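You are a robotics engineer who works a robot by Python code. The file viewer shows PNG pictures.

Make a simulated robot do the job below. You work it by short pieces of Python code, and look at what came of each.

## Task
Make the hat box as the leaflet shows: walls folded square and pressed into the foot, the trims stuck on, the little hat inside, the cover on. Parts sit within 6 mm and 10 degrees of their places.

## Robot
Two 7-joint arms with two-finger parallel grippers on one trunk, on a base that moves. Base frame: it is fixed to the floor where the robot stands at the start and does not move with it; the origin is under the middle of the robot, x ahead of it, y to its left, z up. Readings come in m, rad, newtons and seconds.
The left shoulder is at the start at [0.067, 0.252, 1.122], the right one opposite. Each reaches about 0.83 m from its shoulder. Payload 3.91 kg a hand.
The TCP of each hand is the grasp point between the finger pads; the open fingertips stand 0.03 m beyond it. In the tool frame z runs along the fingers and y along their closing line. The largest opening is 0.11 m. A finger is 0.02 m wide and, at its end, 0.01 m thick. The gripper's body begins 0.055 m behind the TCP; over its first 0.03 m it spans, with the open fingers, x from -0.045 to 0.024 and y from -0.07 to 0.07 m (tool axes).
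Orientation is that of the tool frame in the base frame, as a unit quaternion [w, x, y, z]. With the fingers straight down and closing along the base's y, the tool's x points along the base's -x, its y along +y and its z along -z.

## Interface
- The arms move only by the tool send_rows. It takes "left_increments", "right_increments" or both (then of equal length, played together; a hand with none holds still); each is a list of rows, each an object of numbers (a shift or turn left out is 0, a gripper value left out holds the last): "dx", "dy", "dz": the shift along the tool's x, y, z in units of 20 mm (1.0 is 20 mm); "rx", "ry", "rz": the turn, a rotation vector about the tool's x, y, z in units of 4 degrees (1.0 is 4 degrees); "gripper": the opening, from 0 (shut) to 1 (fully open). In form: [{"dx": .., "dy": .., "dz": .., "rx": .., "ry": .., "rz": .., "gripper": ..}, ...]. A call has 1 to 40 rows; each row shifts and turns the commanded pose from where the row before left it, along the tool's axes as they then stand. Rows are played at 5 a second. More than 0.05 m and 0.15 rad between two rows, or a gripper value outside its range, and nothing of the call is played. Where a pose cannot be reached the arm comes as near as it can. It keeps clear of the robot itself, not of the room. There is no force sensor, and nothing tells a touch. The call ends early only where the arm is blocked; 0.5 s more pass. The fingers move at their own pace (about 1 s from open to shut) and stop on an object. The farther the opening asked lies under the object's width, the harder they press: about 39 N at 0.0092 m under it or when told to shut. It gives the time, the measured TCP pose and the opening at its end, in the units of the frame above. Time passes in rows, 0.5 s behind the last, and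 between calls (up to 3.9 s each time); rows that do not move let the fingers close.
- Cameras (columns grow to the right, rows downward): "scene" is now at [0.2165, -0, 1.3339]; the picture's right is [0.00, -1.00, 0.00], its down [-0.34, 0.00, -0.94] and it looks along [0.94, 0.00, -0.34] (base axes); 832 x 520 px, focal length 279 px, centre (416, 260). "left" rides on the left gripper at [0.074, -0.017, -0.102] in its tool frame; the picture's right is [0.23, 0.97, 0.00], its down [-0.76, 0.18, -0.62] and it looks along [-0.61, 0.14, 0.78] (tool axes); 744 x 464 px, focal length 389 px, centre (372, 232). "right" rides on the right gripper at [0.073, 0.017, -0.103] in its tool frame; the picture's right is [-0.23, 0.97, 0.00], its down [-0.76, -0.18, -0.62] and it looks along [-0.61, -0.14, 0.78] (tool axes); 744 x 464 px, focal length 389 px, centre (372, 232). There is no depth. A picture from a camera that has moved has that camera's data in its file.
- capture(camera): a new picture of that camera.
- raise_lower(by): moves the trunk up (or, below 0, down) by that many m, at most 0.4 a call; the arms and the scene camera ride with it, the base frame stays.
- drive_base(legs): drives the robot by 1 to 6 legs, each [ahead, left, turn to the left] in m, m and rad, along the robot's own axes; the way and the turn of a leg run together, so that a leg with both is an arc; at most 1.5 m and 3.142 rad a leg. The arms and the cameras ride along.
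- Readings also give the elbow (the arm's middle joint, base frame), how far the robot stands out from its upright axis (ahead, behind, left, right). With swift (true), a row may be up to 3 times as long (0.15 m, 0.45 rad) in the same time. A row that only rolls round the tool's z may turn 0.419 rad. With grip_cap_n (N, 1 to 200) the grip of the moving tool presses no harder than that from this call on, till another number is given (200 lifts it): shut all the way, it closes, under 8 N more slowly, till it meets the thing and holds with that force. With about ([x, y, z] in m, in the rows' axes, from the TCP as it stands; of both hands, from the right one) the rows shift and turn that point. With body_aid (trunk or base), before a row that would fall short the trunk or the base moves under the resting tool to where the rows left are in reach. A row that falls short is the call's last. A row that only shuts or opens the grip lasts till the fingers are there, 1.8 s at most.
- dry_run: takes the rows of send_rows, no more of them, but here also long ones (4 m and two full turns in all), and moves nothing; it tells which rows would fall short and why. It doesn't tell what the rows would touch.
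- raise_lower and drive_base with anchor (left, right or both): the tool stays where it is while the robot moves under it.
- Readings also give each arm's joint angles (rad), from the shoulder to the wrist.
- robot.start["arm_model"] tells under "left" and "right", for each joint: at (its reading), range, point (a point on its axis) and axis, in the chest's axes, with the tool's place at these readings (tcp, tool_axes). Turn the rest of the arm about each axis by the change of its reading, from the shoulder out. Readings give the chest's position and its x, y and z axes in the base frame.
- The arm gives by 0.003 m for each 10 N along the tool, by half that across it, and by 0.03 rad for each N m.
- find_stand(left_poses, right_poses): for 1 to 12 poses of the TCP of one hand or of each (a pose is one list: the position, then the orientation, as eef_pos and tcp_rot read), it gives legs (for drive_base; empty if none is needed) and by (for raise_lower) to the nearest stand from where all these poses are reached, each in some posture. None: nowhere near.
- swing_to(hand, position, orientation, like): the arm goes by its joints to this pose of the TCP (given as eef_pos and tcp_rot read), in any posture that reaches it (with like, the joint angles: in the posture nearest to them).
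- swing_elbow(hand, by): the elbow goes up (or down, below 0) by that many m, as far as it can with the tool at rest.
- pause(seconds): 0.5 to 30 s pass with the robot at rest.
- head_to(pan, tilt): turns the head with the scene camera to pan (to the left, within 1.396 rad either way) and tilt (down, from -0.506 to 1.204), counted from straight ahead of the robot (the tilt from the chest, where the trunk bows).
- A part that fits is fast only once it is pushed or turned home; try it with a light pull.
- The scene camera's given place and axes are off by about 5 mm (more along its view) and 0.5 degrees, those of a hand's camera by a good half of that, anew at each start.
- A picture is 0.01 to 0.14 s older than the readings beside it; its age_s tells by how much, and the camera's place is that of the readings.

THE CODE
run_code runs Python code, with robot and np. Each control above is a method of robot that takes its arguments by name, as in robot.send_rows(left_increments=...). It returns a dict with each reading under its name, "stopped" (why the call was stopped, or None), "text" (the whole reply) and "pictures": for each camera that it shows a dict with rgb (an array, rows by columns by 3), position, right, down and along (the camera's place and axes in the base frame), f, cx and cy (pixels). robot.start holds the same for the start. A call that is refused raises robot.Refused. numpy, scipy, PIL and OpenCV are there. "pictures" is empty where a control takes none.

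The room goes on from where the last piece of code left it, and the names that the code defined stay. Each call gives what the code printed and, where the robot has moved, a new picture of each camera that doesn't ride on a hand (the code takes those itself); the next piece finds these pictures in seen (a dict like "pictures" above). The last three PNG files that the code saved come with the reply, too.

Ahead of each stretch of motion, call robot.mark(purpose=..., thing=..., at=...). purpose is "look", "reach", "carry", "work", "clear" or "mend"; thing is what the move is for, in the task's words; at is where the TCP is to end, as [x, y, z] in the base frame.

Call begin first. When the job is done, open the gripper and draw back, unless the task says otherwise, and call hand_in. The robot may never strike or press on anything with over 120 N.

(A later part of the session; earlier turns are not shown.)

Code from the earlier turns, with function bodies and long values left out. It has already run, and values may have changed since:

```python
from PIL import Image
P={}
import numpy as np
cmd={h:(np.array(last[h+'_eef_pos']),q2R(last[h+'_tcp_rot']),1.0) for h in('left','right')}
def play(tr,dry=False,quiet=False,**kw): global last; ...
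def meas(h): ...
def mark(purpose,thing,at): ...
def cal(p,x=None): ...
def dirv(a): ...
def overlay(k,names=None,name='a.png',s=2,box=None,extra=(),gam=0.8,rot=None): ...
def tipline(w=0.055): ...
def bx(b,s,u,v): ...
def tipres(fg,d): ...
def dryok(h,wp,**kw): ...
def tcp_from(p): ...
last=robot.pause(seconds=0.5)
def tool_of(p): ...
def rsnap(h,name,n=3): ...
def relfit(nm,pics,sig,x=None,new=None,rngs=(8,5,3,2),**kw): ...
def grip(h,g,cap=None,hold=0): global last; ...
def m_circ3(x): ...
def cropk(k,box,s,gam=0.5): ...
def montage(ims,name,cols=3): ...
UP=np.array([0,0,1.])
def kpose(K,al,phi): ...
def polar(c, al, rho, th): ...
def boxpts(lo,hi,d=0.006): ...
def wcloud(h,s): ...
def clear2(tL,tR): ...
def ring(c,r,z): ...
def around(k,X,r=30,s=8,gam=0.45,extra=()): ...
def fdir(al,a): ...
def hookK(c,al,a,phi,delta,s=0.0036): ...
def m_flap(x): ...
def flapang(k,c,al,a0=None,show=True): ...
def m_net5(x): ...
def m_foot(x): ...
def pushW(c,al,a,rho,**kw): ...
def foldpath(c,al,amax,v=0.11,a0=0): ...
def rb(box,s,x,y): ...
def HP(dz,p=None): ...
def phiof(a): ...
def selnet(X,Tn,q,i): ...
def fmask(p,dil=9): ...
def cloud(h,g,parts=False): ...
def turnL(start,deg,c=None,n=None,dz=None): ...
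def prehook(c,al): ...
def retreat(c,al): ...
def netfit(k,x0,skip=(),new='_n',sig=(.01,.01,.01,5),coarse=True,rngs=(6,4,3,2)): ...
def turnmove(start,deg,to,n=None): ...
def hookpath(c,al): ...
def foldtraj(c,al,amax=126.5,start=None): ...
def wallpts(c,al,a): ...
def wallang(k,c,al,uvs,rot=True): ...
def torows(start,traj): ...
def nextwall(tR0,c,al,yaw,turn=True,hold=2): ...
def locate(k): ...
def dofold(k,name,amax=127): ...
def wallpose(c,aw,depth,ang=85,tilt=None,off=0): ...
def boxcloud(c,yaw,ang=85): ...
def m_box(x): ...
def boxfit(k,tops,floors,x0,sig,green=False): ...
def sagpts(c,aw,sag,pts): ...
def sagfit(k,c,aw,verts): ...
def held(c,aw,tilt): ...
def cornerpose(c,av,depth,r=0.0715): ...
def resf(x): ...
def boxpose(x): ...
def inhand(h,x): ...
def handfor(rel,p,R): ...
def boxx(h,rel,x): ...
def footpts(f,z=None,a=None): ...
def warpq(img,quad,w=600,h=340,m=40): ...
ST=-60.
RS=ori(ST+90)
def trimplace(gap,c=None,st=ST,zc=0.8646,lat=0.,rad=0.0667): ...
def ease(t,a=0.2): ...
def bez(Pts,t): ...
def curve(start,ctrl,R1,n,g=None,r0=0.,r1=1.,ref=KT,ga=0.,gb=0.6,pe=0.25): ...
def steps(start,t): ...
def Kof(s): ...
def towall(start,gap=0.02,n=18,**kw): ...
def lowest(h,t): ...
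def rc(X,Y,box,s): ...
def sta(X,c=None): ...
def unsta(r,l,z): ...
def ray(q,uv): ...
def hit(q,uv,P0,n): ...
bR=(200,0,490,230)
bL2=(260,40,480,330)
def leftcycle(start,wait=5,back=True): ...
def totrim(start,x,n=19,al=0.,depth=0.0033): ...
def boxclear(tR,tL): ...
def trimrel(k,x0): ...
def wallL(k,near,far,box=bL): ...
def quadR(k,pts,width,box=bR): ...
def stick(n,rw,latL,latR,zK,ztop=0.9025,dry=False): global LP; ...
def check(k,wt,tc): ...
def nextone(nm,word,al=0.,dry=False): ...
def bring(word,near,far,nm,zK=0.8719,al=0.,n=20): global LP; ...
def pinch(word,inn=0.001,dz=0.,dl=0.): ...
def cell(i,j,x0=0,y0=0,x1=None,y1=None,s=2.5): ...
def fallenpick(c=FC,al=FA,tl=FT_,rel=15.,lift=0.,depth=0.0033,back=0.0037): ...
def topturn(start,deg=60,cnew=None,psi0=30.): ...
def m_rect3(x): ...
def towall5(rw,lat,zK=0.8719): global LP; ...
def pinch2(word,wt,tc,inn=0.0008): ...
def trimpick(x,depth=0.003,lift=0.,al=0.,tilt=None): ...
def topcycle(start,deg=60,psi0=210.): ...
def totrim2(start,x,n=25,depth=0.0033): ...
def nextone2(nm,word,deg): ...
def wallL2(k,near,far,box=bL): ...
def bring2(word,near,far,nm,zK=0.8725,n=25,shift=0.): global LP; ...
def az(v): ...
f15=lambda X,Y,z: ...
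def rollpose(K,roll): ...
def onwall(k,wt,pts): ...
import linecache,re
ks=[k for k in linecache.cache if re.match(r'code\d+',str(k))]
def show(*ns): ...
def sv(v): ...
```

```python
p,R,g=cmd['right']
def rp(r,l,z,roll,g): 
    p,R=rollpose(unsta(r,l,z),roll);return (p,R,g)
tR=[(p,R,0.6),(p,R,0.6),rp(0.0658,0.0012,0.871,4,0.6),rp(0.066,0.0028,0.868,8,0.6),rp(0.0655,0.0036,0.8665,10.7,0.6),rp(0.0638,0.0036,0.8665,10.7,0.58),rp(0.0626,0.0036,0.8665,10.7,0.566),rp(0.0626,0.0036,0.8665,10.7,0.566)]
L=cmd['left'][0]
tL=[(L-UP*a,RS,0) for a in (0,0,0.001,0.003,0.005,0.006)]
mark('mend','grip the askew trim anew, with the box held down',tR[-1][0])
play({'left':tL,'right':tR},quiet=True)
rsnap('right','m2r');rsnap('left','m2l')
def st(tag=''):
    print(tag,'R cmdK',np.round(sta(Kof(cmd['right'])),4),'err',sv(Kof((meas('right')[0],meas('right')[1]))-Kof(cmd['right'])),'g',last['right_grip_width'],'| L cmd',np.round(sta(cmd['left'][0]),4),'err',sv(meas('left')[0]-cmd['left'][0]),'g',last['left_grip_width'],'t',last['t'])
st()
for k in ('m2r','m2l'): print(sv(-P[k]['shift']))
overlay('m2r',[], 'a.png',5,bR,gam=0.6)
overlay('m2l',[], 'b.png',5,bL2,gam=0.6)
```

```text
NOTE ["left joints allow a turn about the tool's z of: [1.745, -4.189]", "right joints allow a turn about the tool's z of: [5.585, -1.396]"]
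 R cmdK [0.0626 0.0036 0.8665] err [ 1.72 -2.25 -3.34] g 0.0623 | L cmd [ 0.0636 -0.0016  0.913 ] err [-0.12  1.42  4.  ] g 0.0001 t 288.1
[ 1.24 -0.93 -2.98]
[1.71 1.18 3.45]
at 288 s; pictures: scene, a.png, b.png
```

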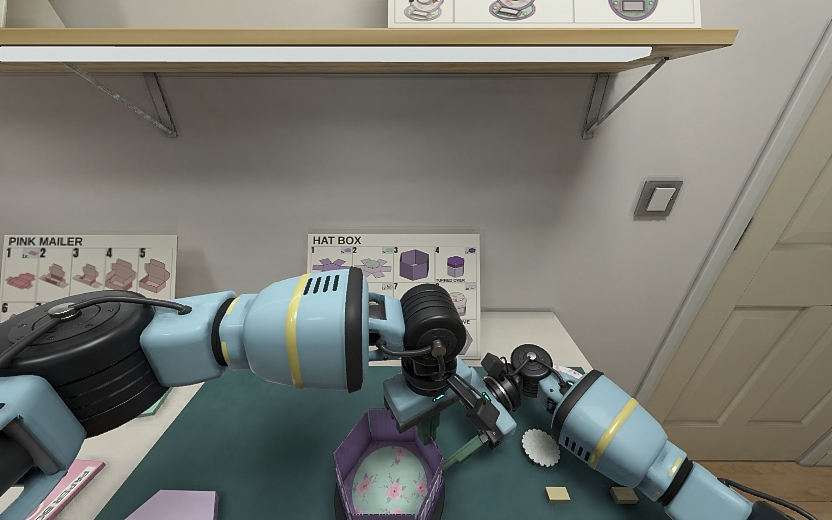

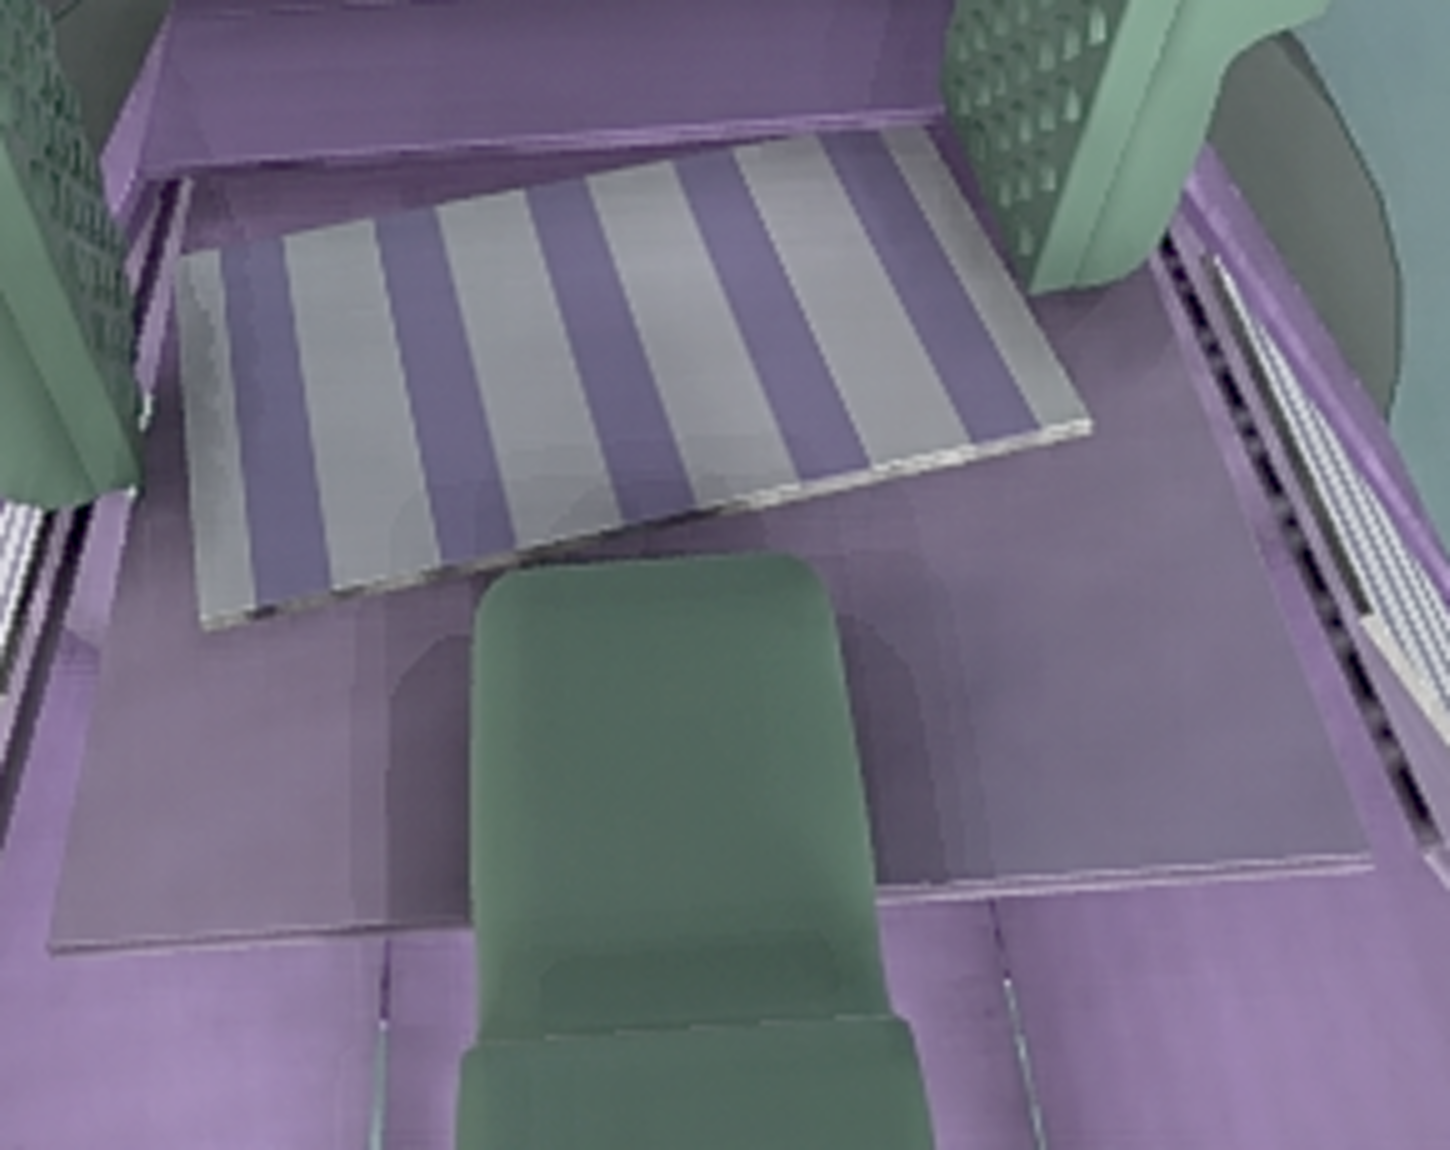

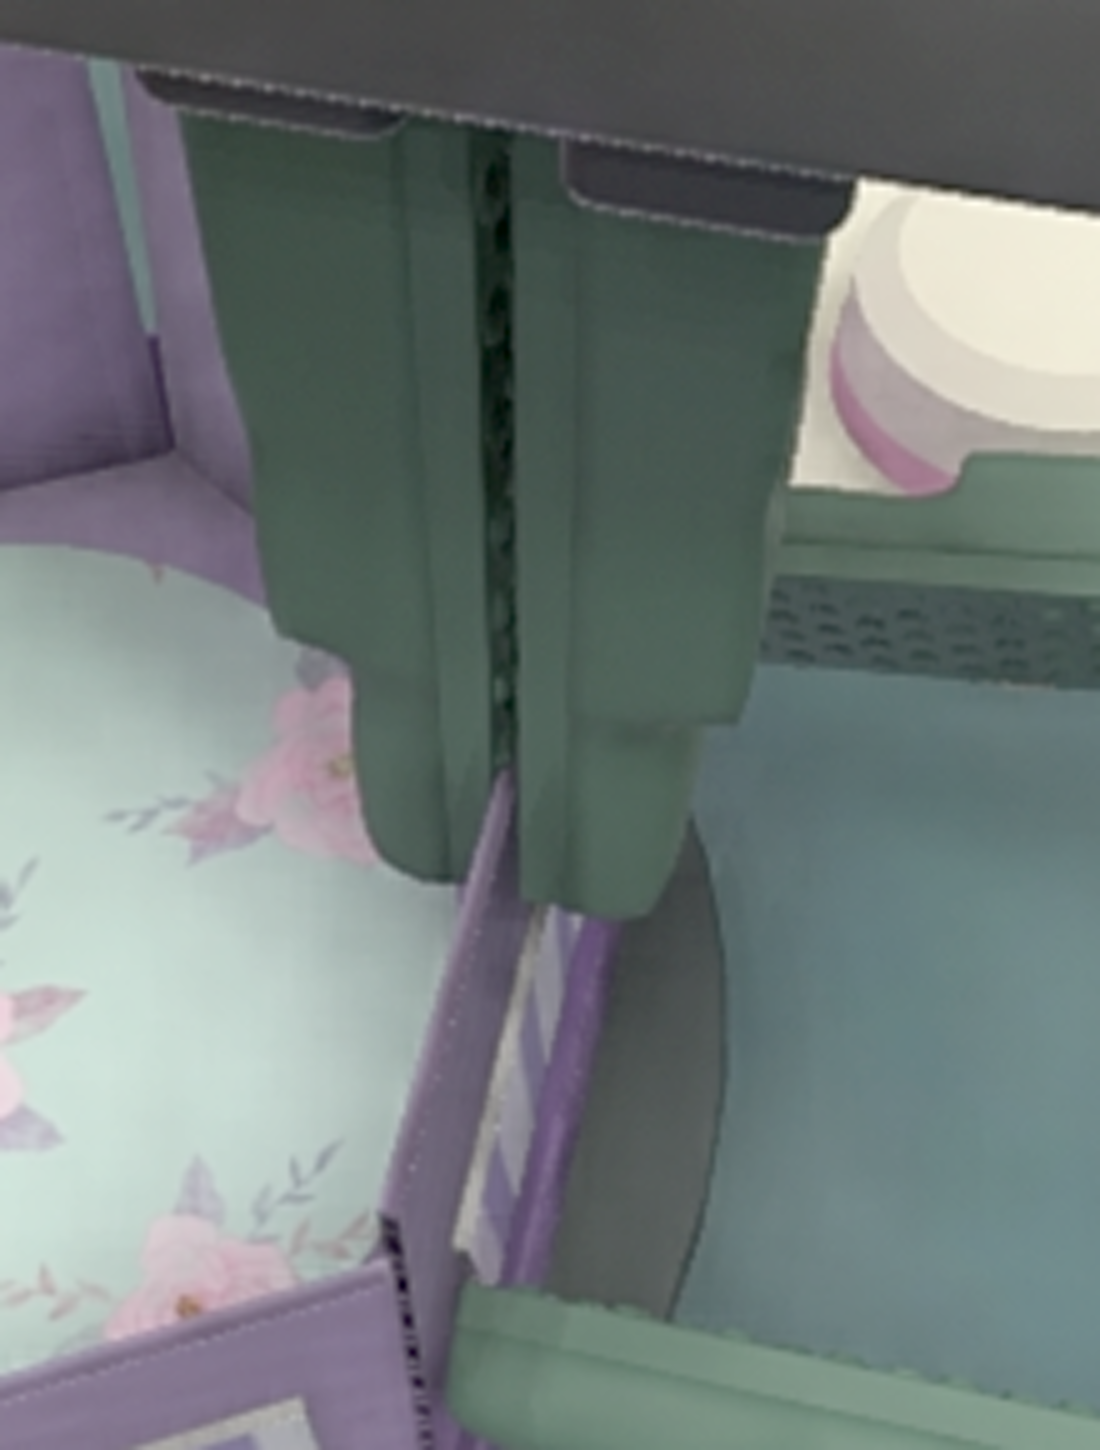

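```python
s0=rp(0.0626,0.0024,0.8664,10.7,0.47)
play({'right':[(s0[0],s0[1],0.55)]+[s0]*4},grip_cap_n=16,quiet=True);st('grip')
rsnap('right','m3r');print(sv(-P['m3r']['shift']))
def up(d,roll=10.7,r=0.0626,g=0.47): return rp(r,0.0024-d*np.sin(np.radians(10.7)),0.8664+d*np.cos(np.radians(10.7)),roll,g)
if last['right_grip_width']>0.057:
    mark('mend','pull the askew trim up its wall',up(0.006)[0])
    play({'right':[up(0.0012),up(0.0024),up(0.0036),up(0.0045)]},quiet=True);st('4.5')
rsnap('right','m4r');rsnap('left','m4l')
for k in ('m4r','m4l'): print(sv(-P[k]['shift']))
overlay('m3r',[], 'a.png',5,bR,gam=0.6)
overlay('m4r',[], 'b.png',5,bR,gam=0.6)
overlay('m4l',[], 'c.png',5,bL2,gam=0.6)
```

```text
NOTE ["right joints allow a turn about the tool's z of: [5.585, -1.396]"]
grip R cmdK [0.0626 0.0024 0.8664] err [ 2.08 -2.71 -1.15] g 0.0592 | L cmd [ 0.0636 -0.0016  0.913 ] err [-0.26  1.42  4.  ] g 0.0001 t 289.4
[ 0.81  0.34 -2.17]
NOTE ["right joints allow a turn about the tool's z of: [5.585, -1.396]"]
4.5 R cmdK [0.0626 0.0016 0.8708] err [ 1.6  -1.26 -3.57] g 0.0592 | L cmd [ 0.0636 -0.0016  0.913 ] err [-0.19  1.35  4.  ] g 0.0001 t 290.5
[ 0.61 -0.72 -3.82]
[1.58 1.07 3.46]
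at 290 s; pictures: scene, a.png, b.png, c.png
```

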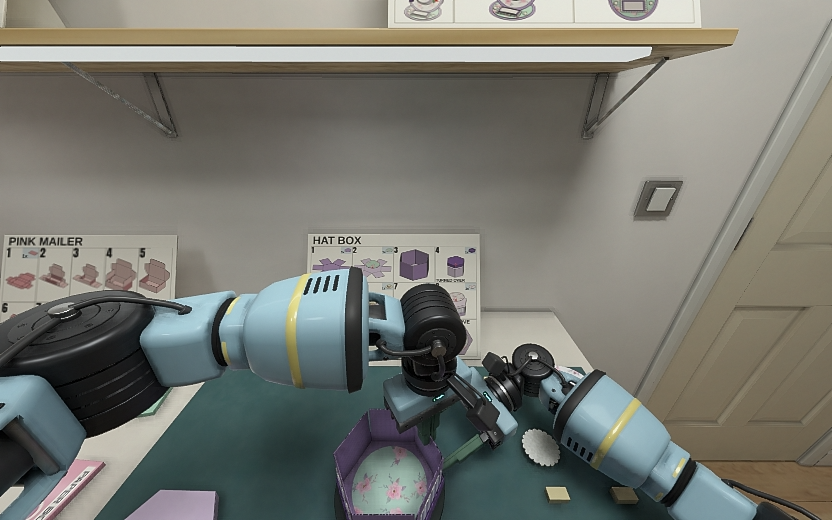

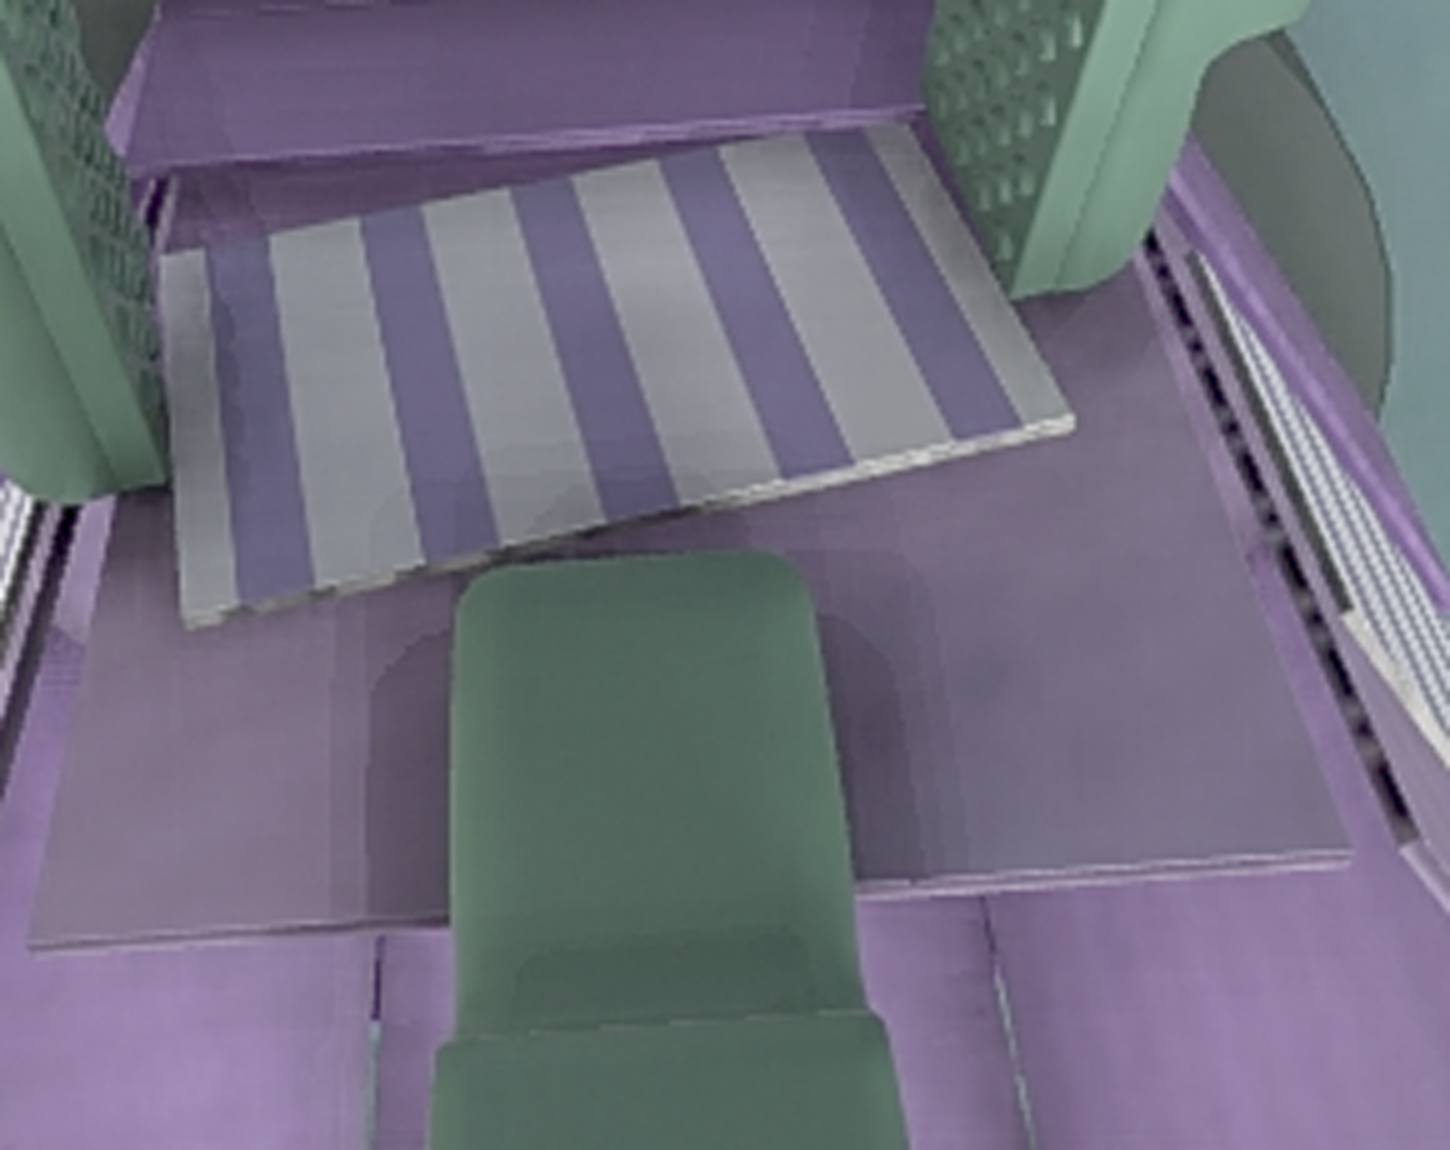

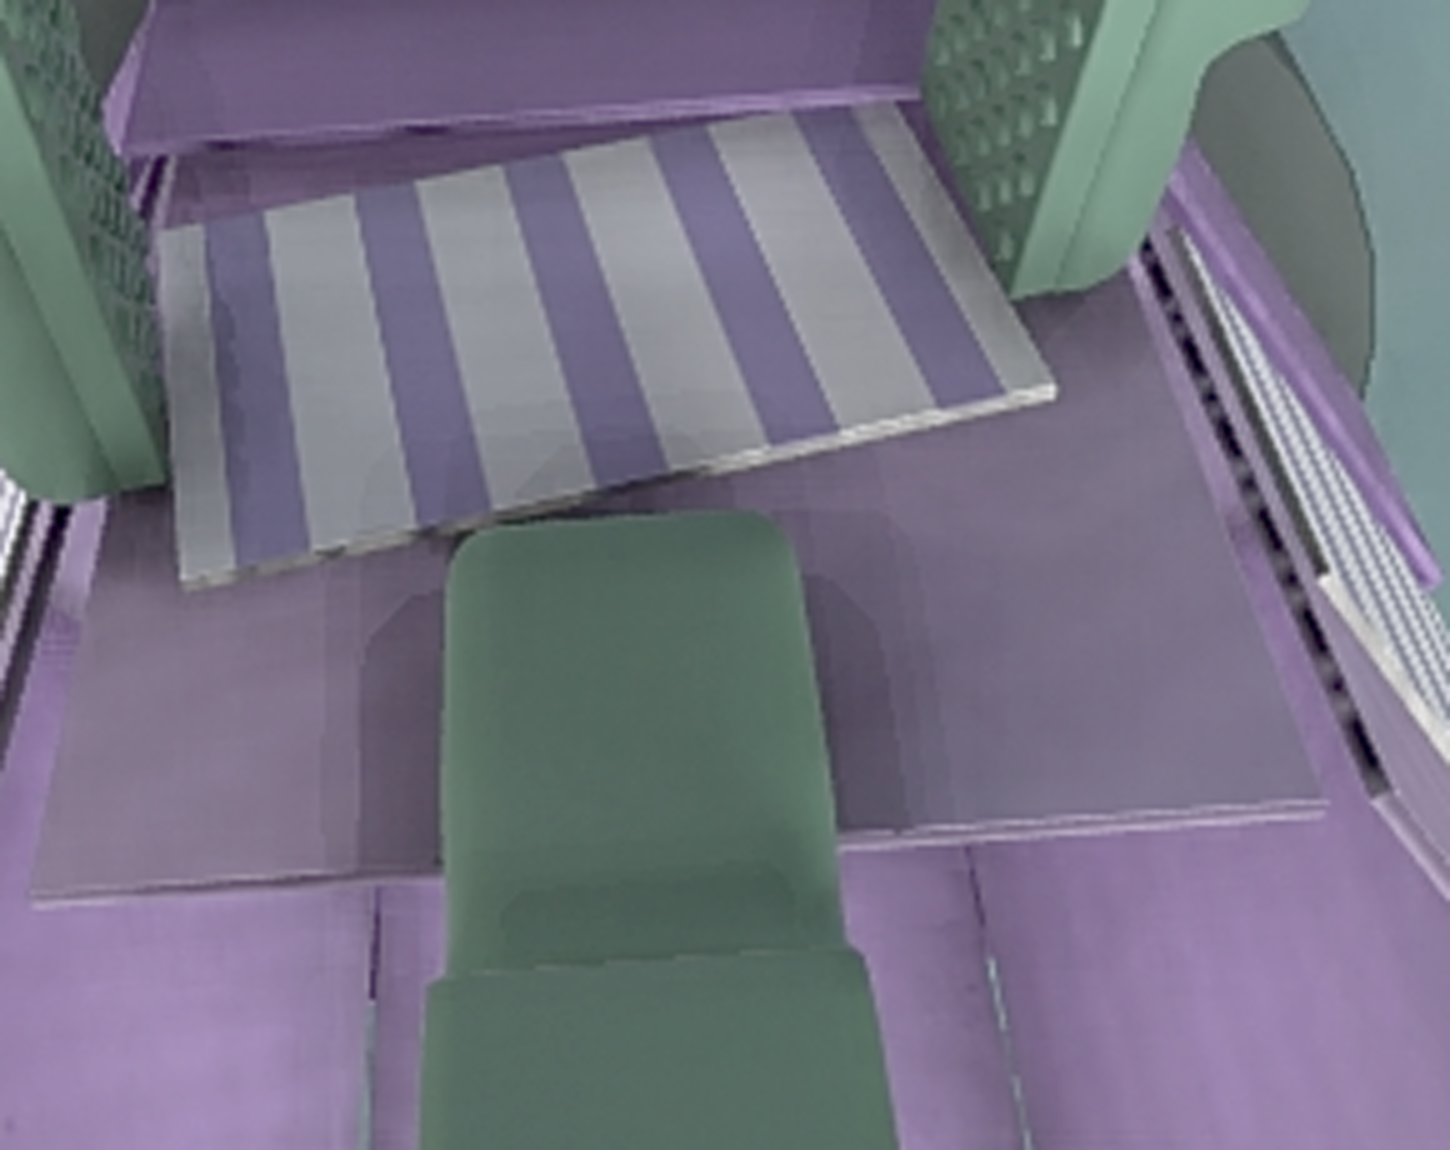

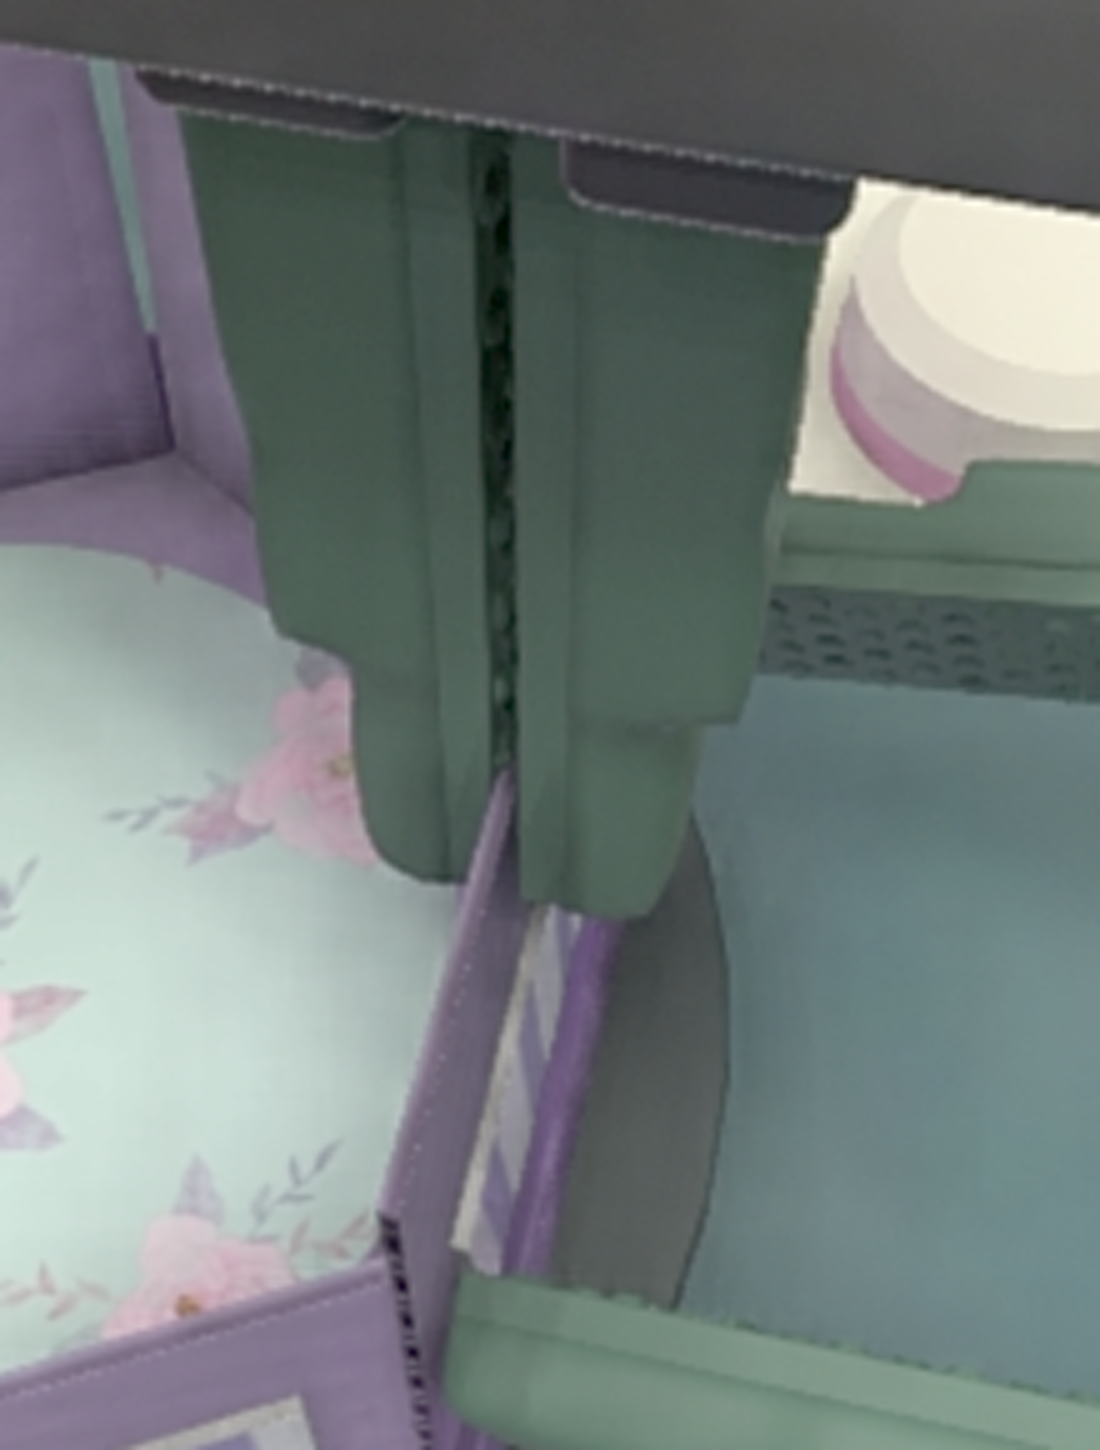

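```python
play({'right':[up(0.0045,g=0.42)]*3},grip_cap_n=30,quiet=True);st('grip30')
rsnap('right','m5r');print(sv(-P['m5r']['shift']))
if last['right_grip_width']>0.056:
    play({'right':[up(d,g=0.42) for d in (0.006,0.0075,0.009)]},quiet=True);st('9')
rsnap('right','m6r');rsnap('left','m6l')
for k in ('m6r','m6l'): print(sv(-P[k]['shift']))
overlay('m5r',[], 'a.png',5,bR,gam=0.6)
overlay('m6r',[], 'b.png',5,bR,gam=0.6)
overlay('m6l',[], 'c.png',5,bL2,gam=0.6)
```

```text
NOTE ["right joints allow a turn about the tool's z of: [5.585, -1.396]"]
grip30 R cmdK [0.0626 0.0016 0.8708] err [ 1.87 -1.76 -2.21] g 0.0588 | L cmd [ 0.0636 -0.0016  0.913 ] err [-0.33  1.36  4.  ] g 0.0001 t 291.4
[ 1.   -1.02 -2.32]
NOTE ["right joints allow a turn about the tool's z of: [5.585, -1.396]"]
9 R cmdK [0.0626 0.0007 0.8752] err [ 2.3  -0.56 -2.69] g 0.0588 | L cmd [ 0.0636 -0.0016  0.913 ] err [-0.27  1.28  4.  ] g 0.0001 t 292.4
[ 0.5   0.01 -4.15]
[1.47 1.04 3.54]
at 292 s; pictures: scene, a.png, b.png, c.png
```

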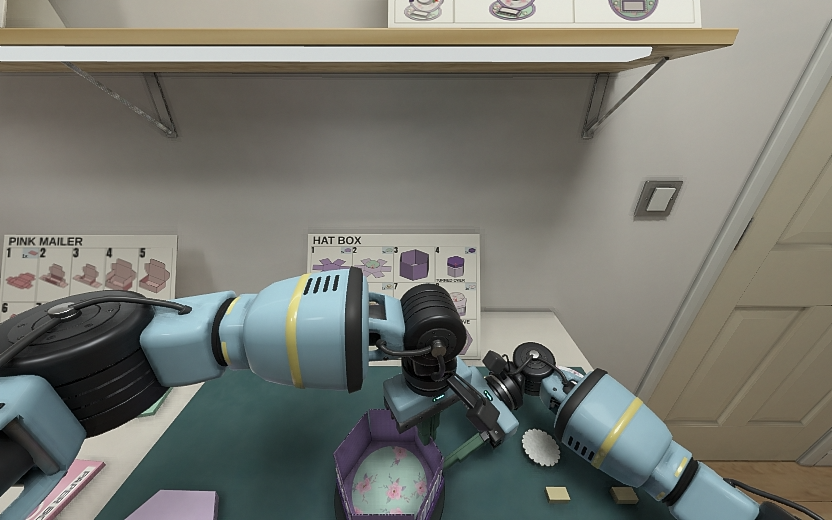

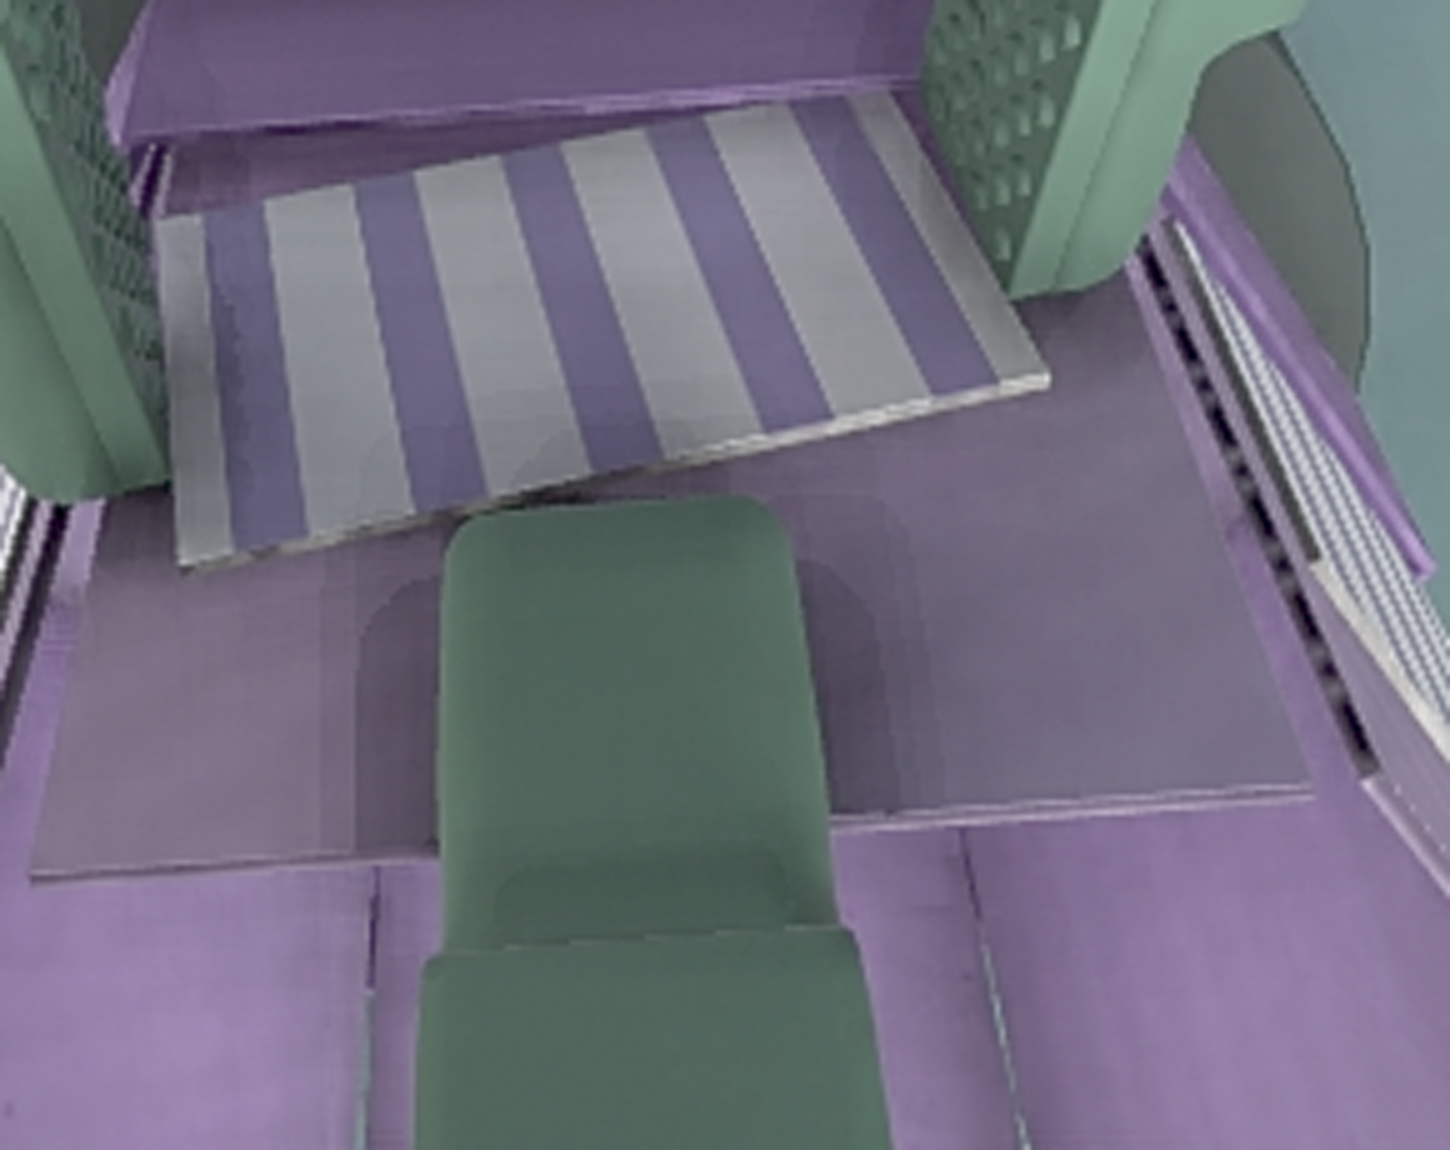

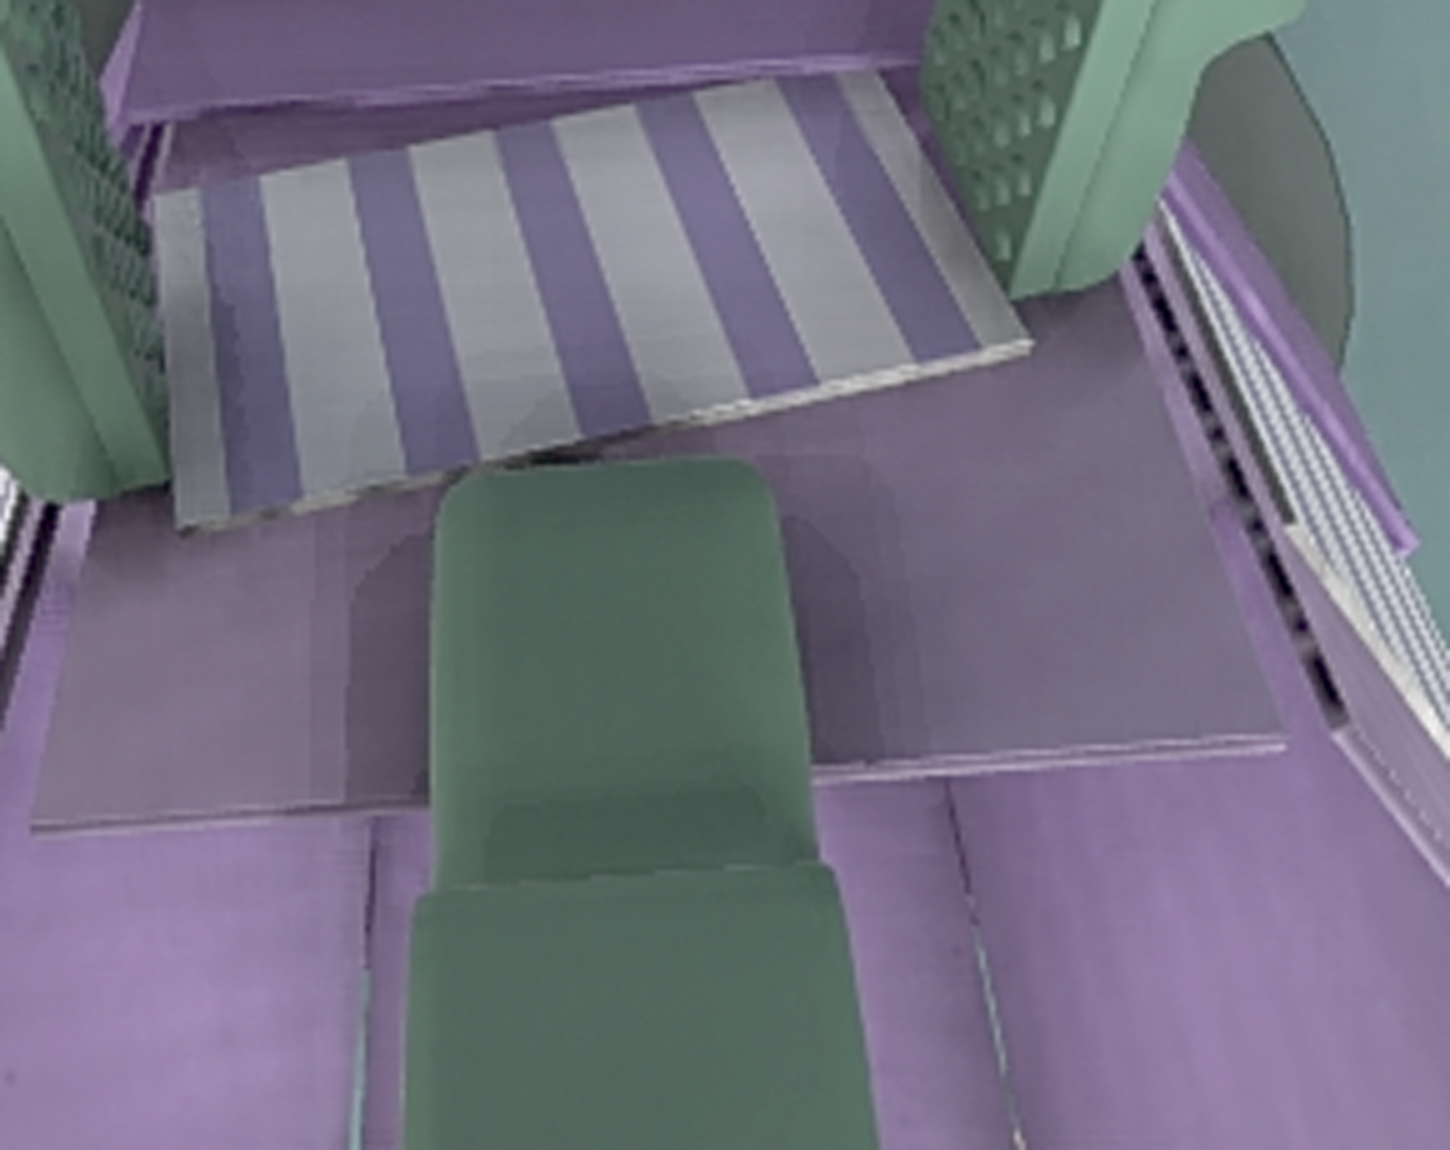

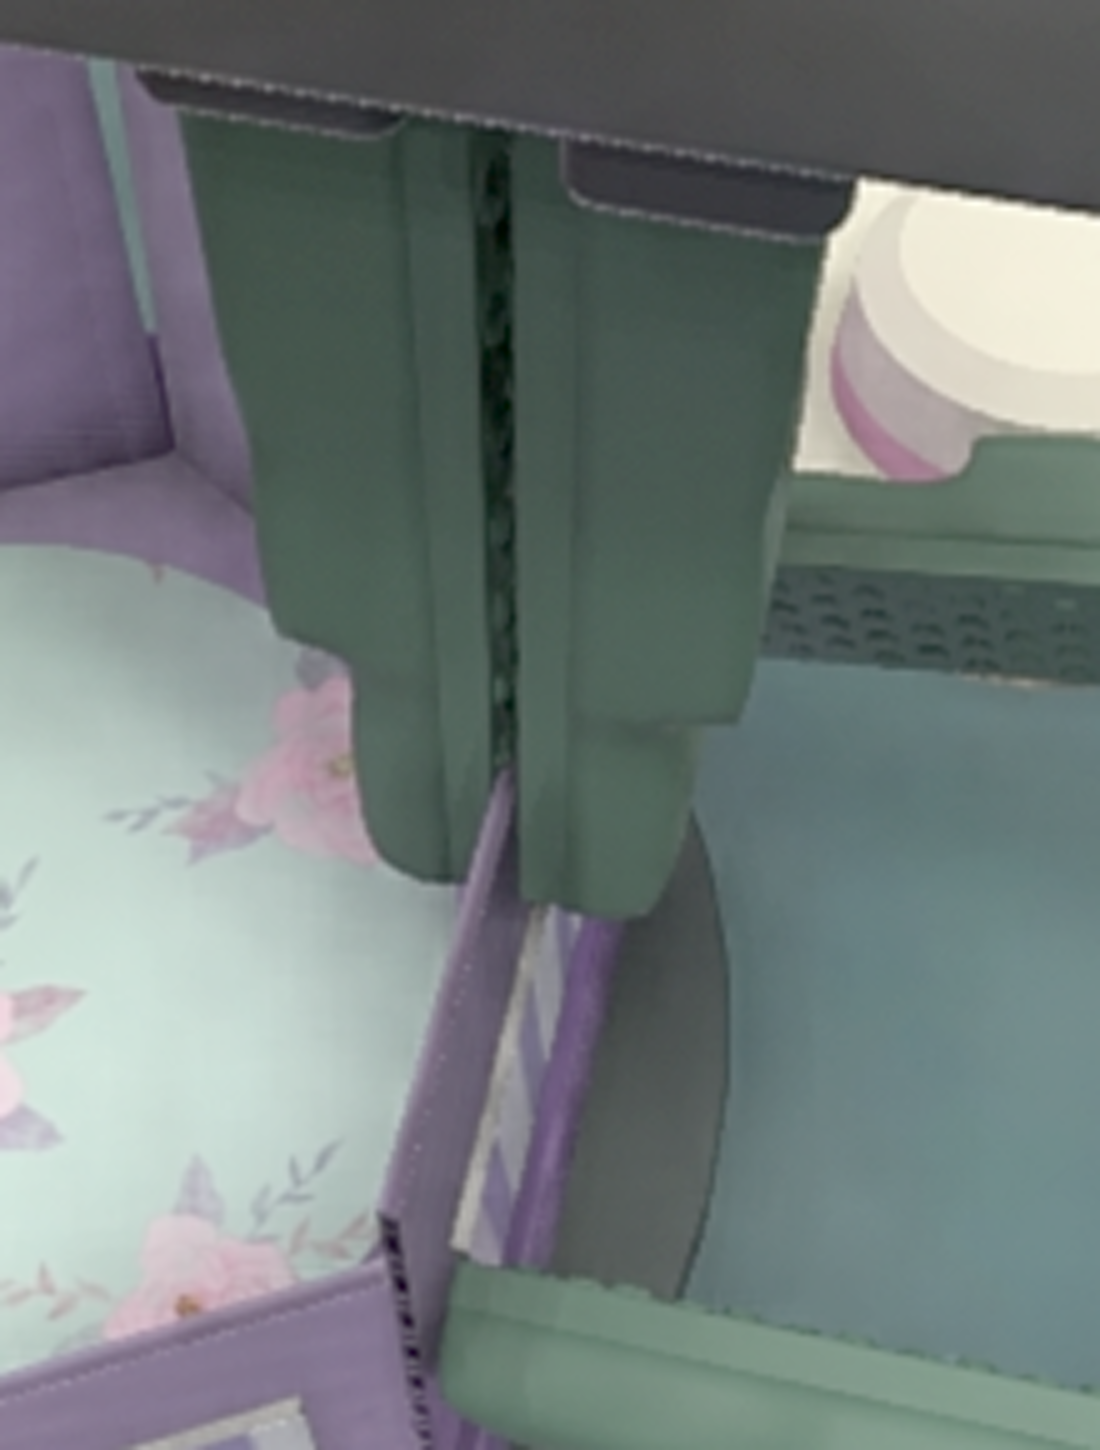

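```python
from scipy.optimize import brentq
def rel2(k,wt,tc):
    q=cal(P[k]);f=lambda r,S:np.array([sta(hit(q,rc(*X,bR,5),unsta(r,0,0),dirv(ST))) for X in S])
    r=brentq(lambda r:np.mean(f(r,tc)[1::2,1]-f(r,tc)[0::2,1])-0.0602,0.04,0.12);b=f(r,tc);a=f(r-0.0012,wt)
    return np.round(np.array([a[:,2].mean()-b[:,2].mean(),b[:,1].mean()-a[:,1].mean(),a[1,1]-a[0,1],b[2:,2].mean()-b[:2,2].mean()])*1000,1)
print('first ok',rel2('r_t5',[(1311,654),(88,957)],[(906,120),(159,267),(1077,433),(186,638)]))
print('second FAIL',rel2('r_t5',[(1300,636),(97,946)],[(906,121),(161,268),(1080,436),(186,636)]))
print('third ok',rel2('r_pthird',[(1300,652),(74,968)],[(904,118),(159,268),(1079,430),(186,636)]))
print('sixth ok',rel2('r_qsixth',[(1330,672),(94,987)],[(908,124),(159,271),(1082,437),(184,639)]))
print('last FAIL',rel2('r_plast',[(1305,663),(92,960)],[(912,132),(172,277),(1090,447),(197,650)]))
Image.fromarray(cell(1,0,s=2.2)).save('a.png')
overlay('r_pfourth',[],name='b.png',s=5,box=bR,gam=0.6);overlay('r_qfifth',[],name='c.png',s=5,box=bR,gam=0.6)
```

```text
first ok [35.7 -0.1 73.5 34.1]
second FAIL [34.7  0.1 73.1 34. ]
third ok [35.8 -0.9 73.6 34. ]
sixth ok [36.8  0.3 73.5 33.7]
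last FAIL [35.1 -0.6 73.4 34.2]
at 292 s; pictures: a.png, b.png, c.png
```

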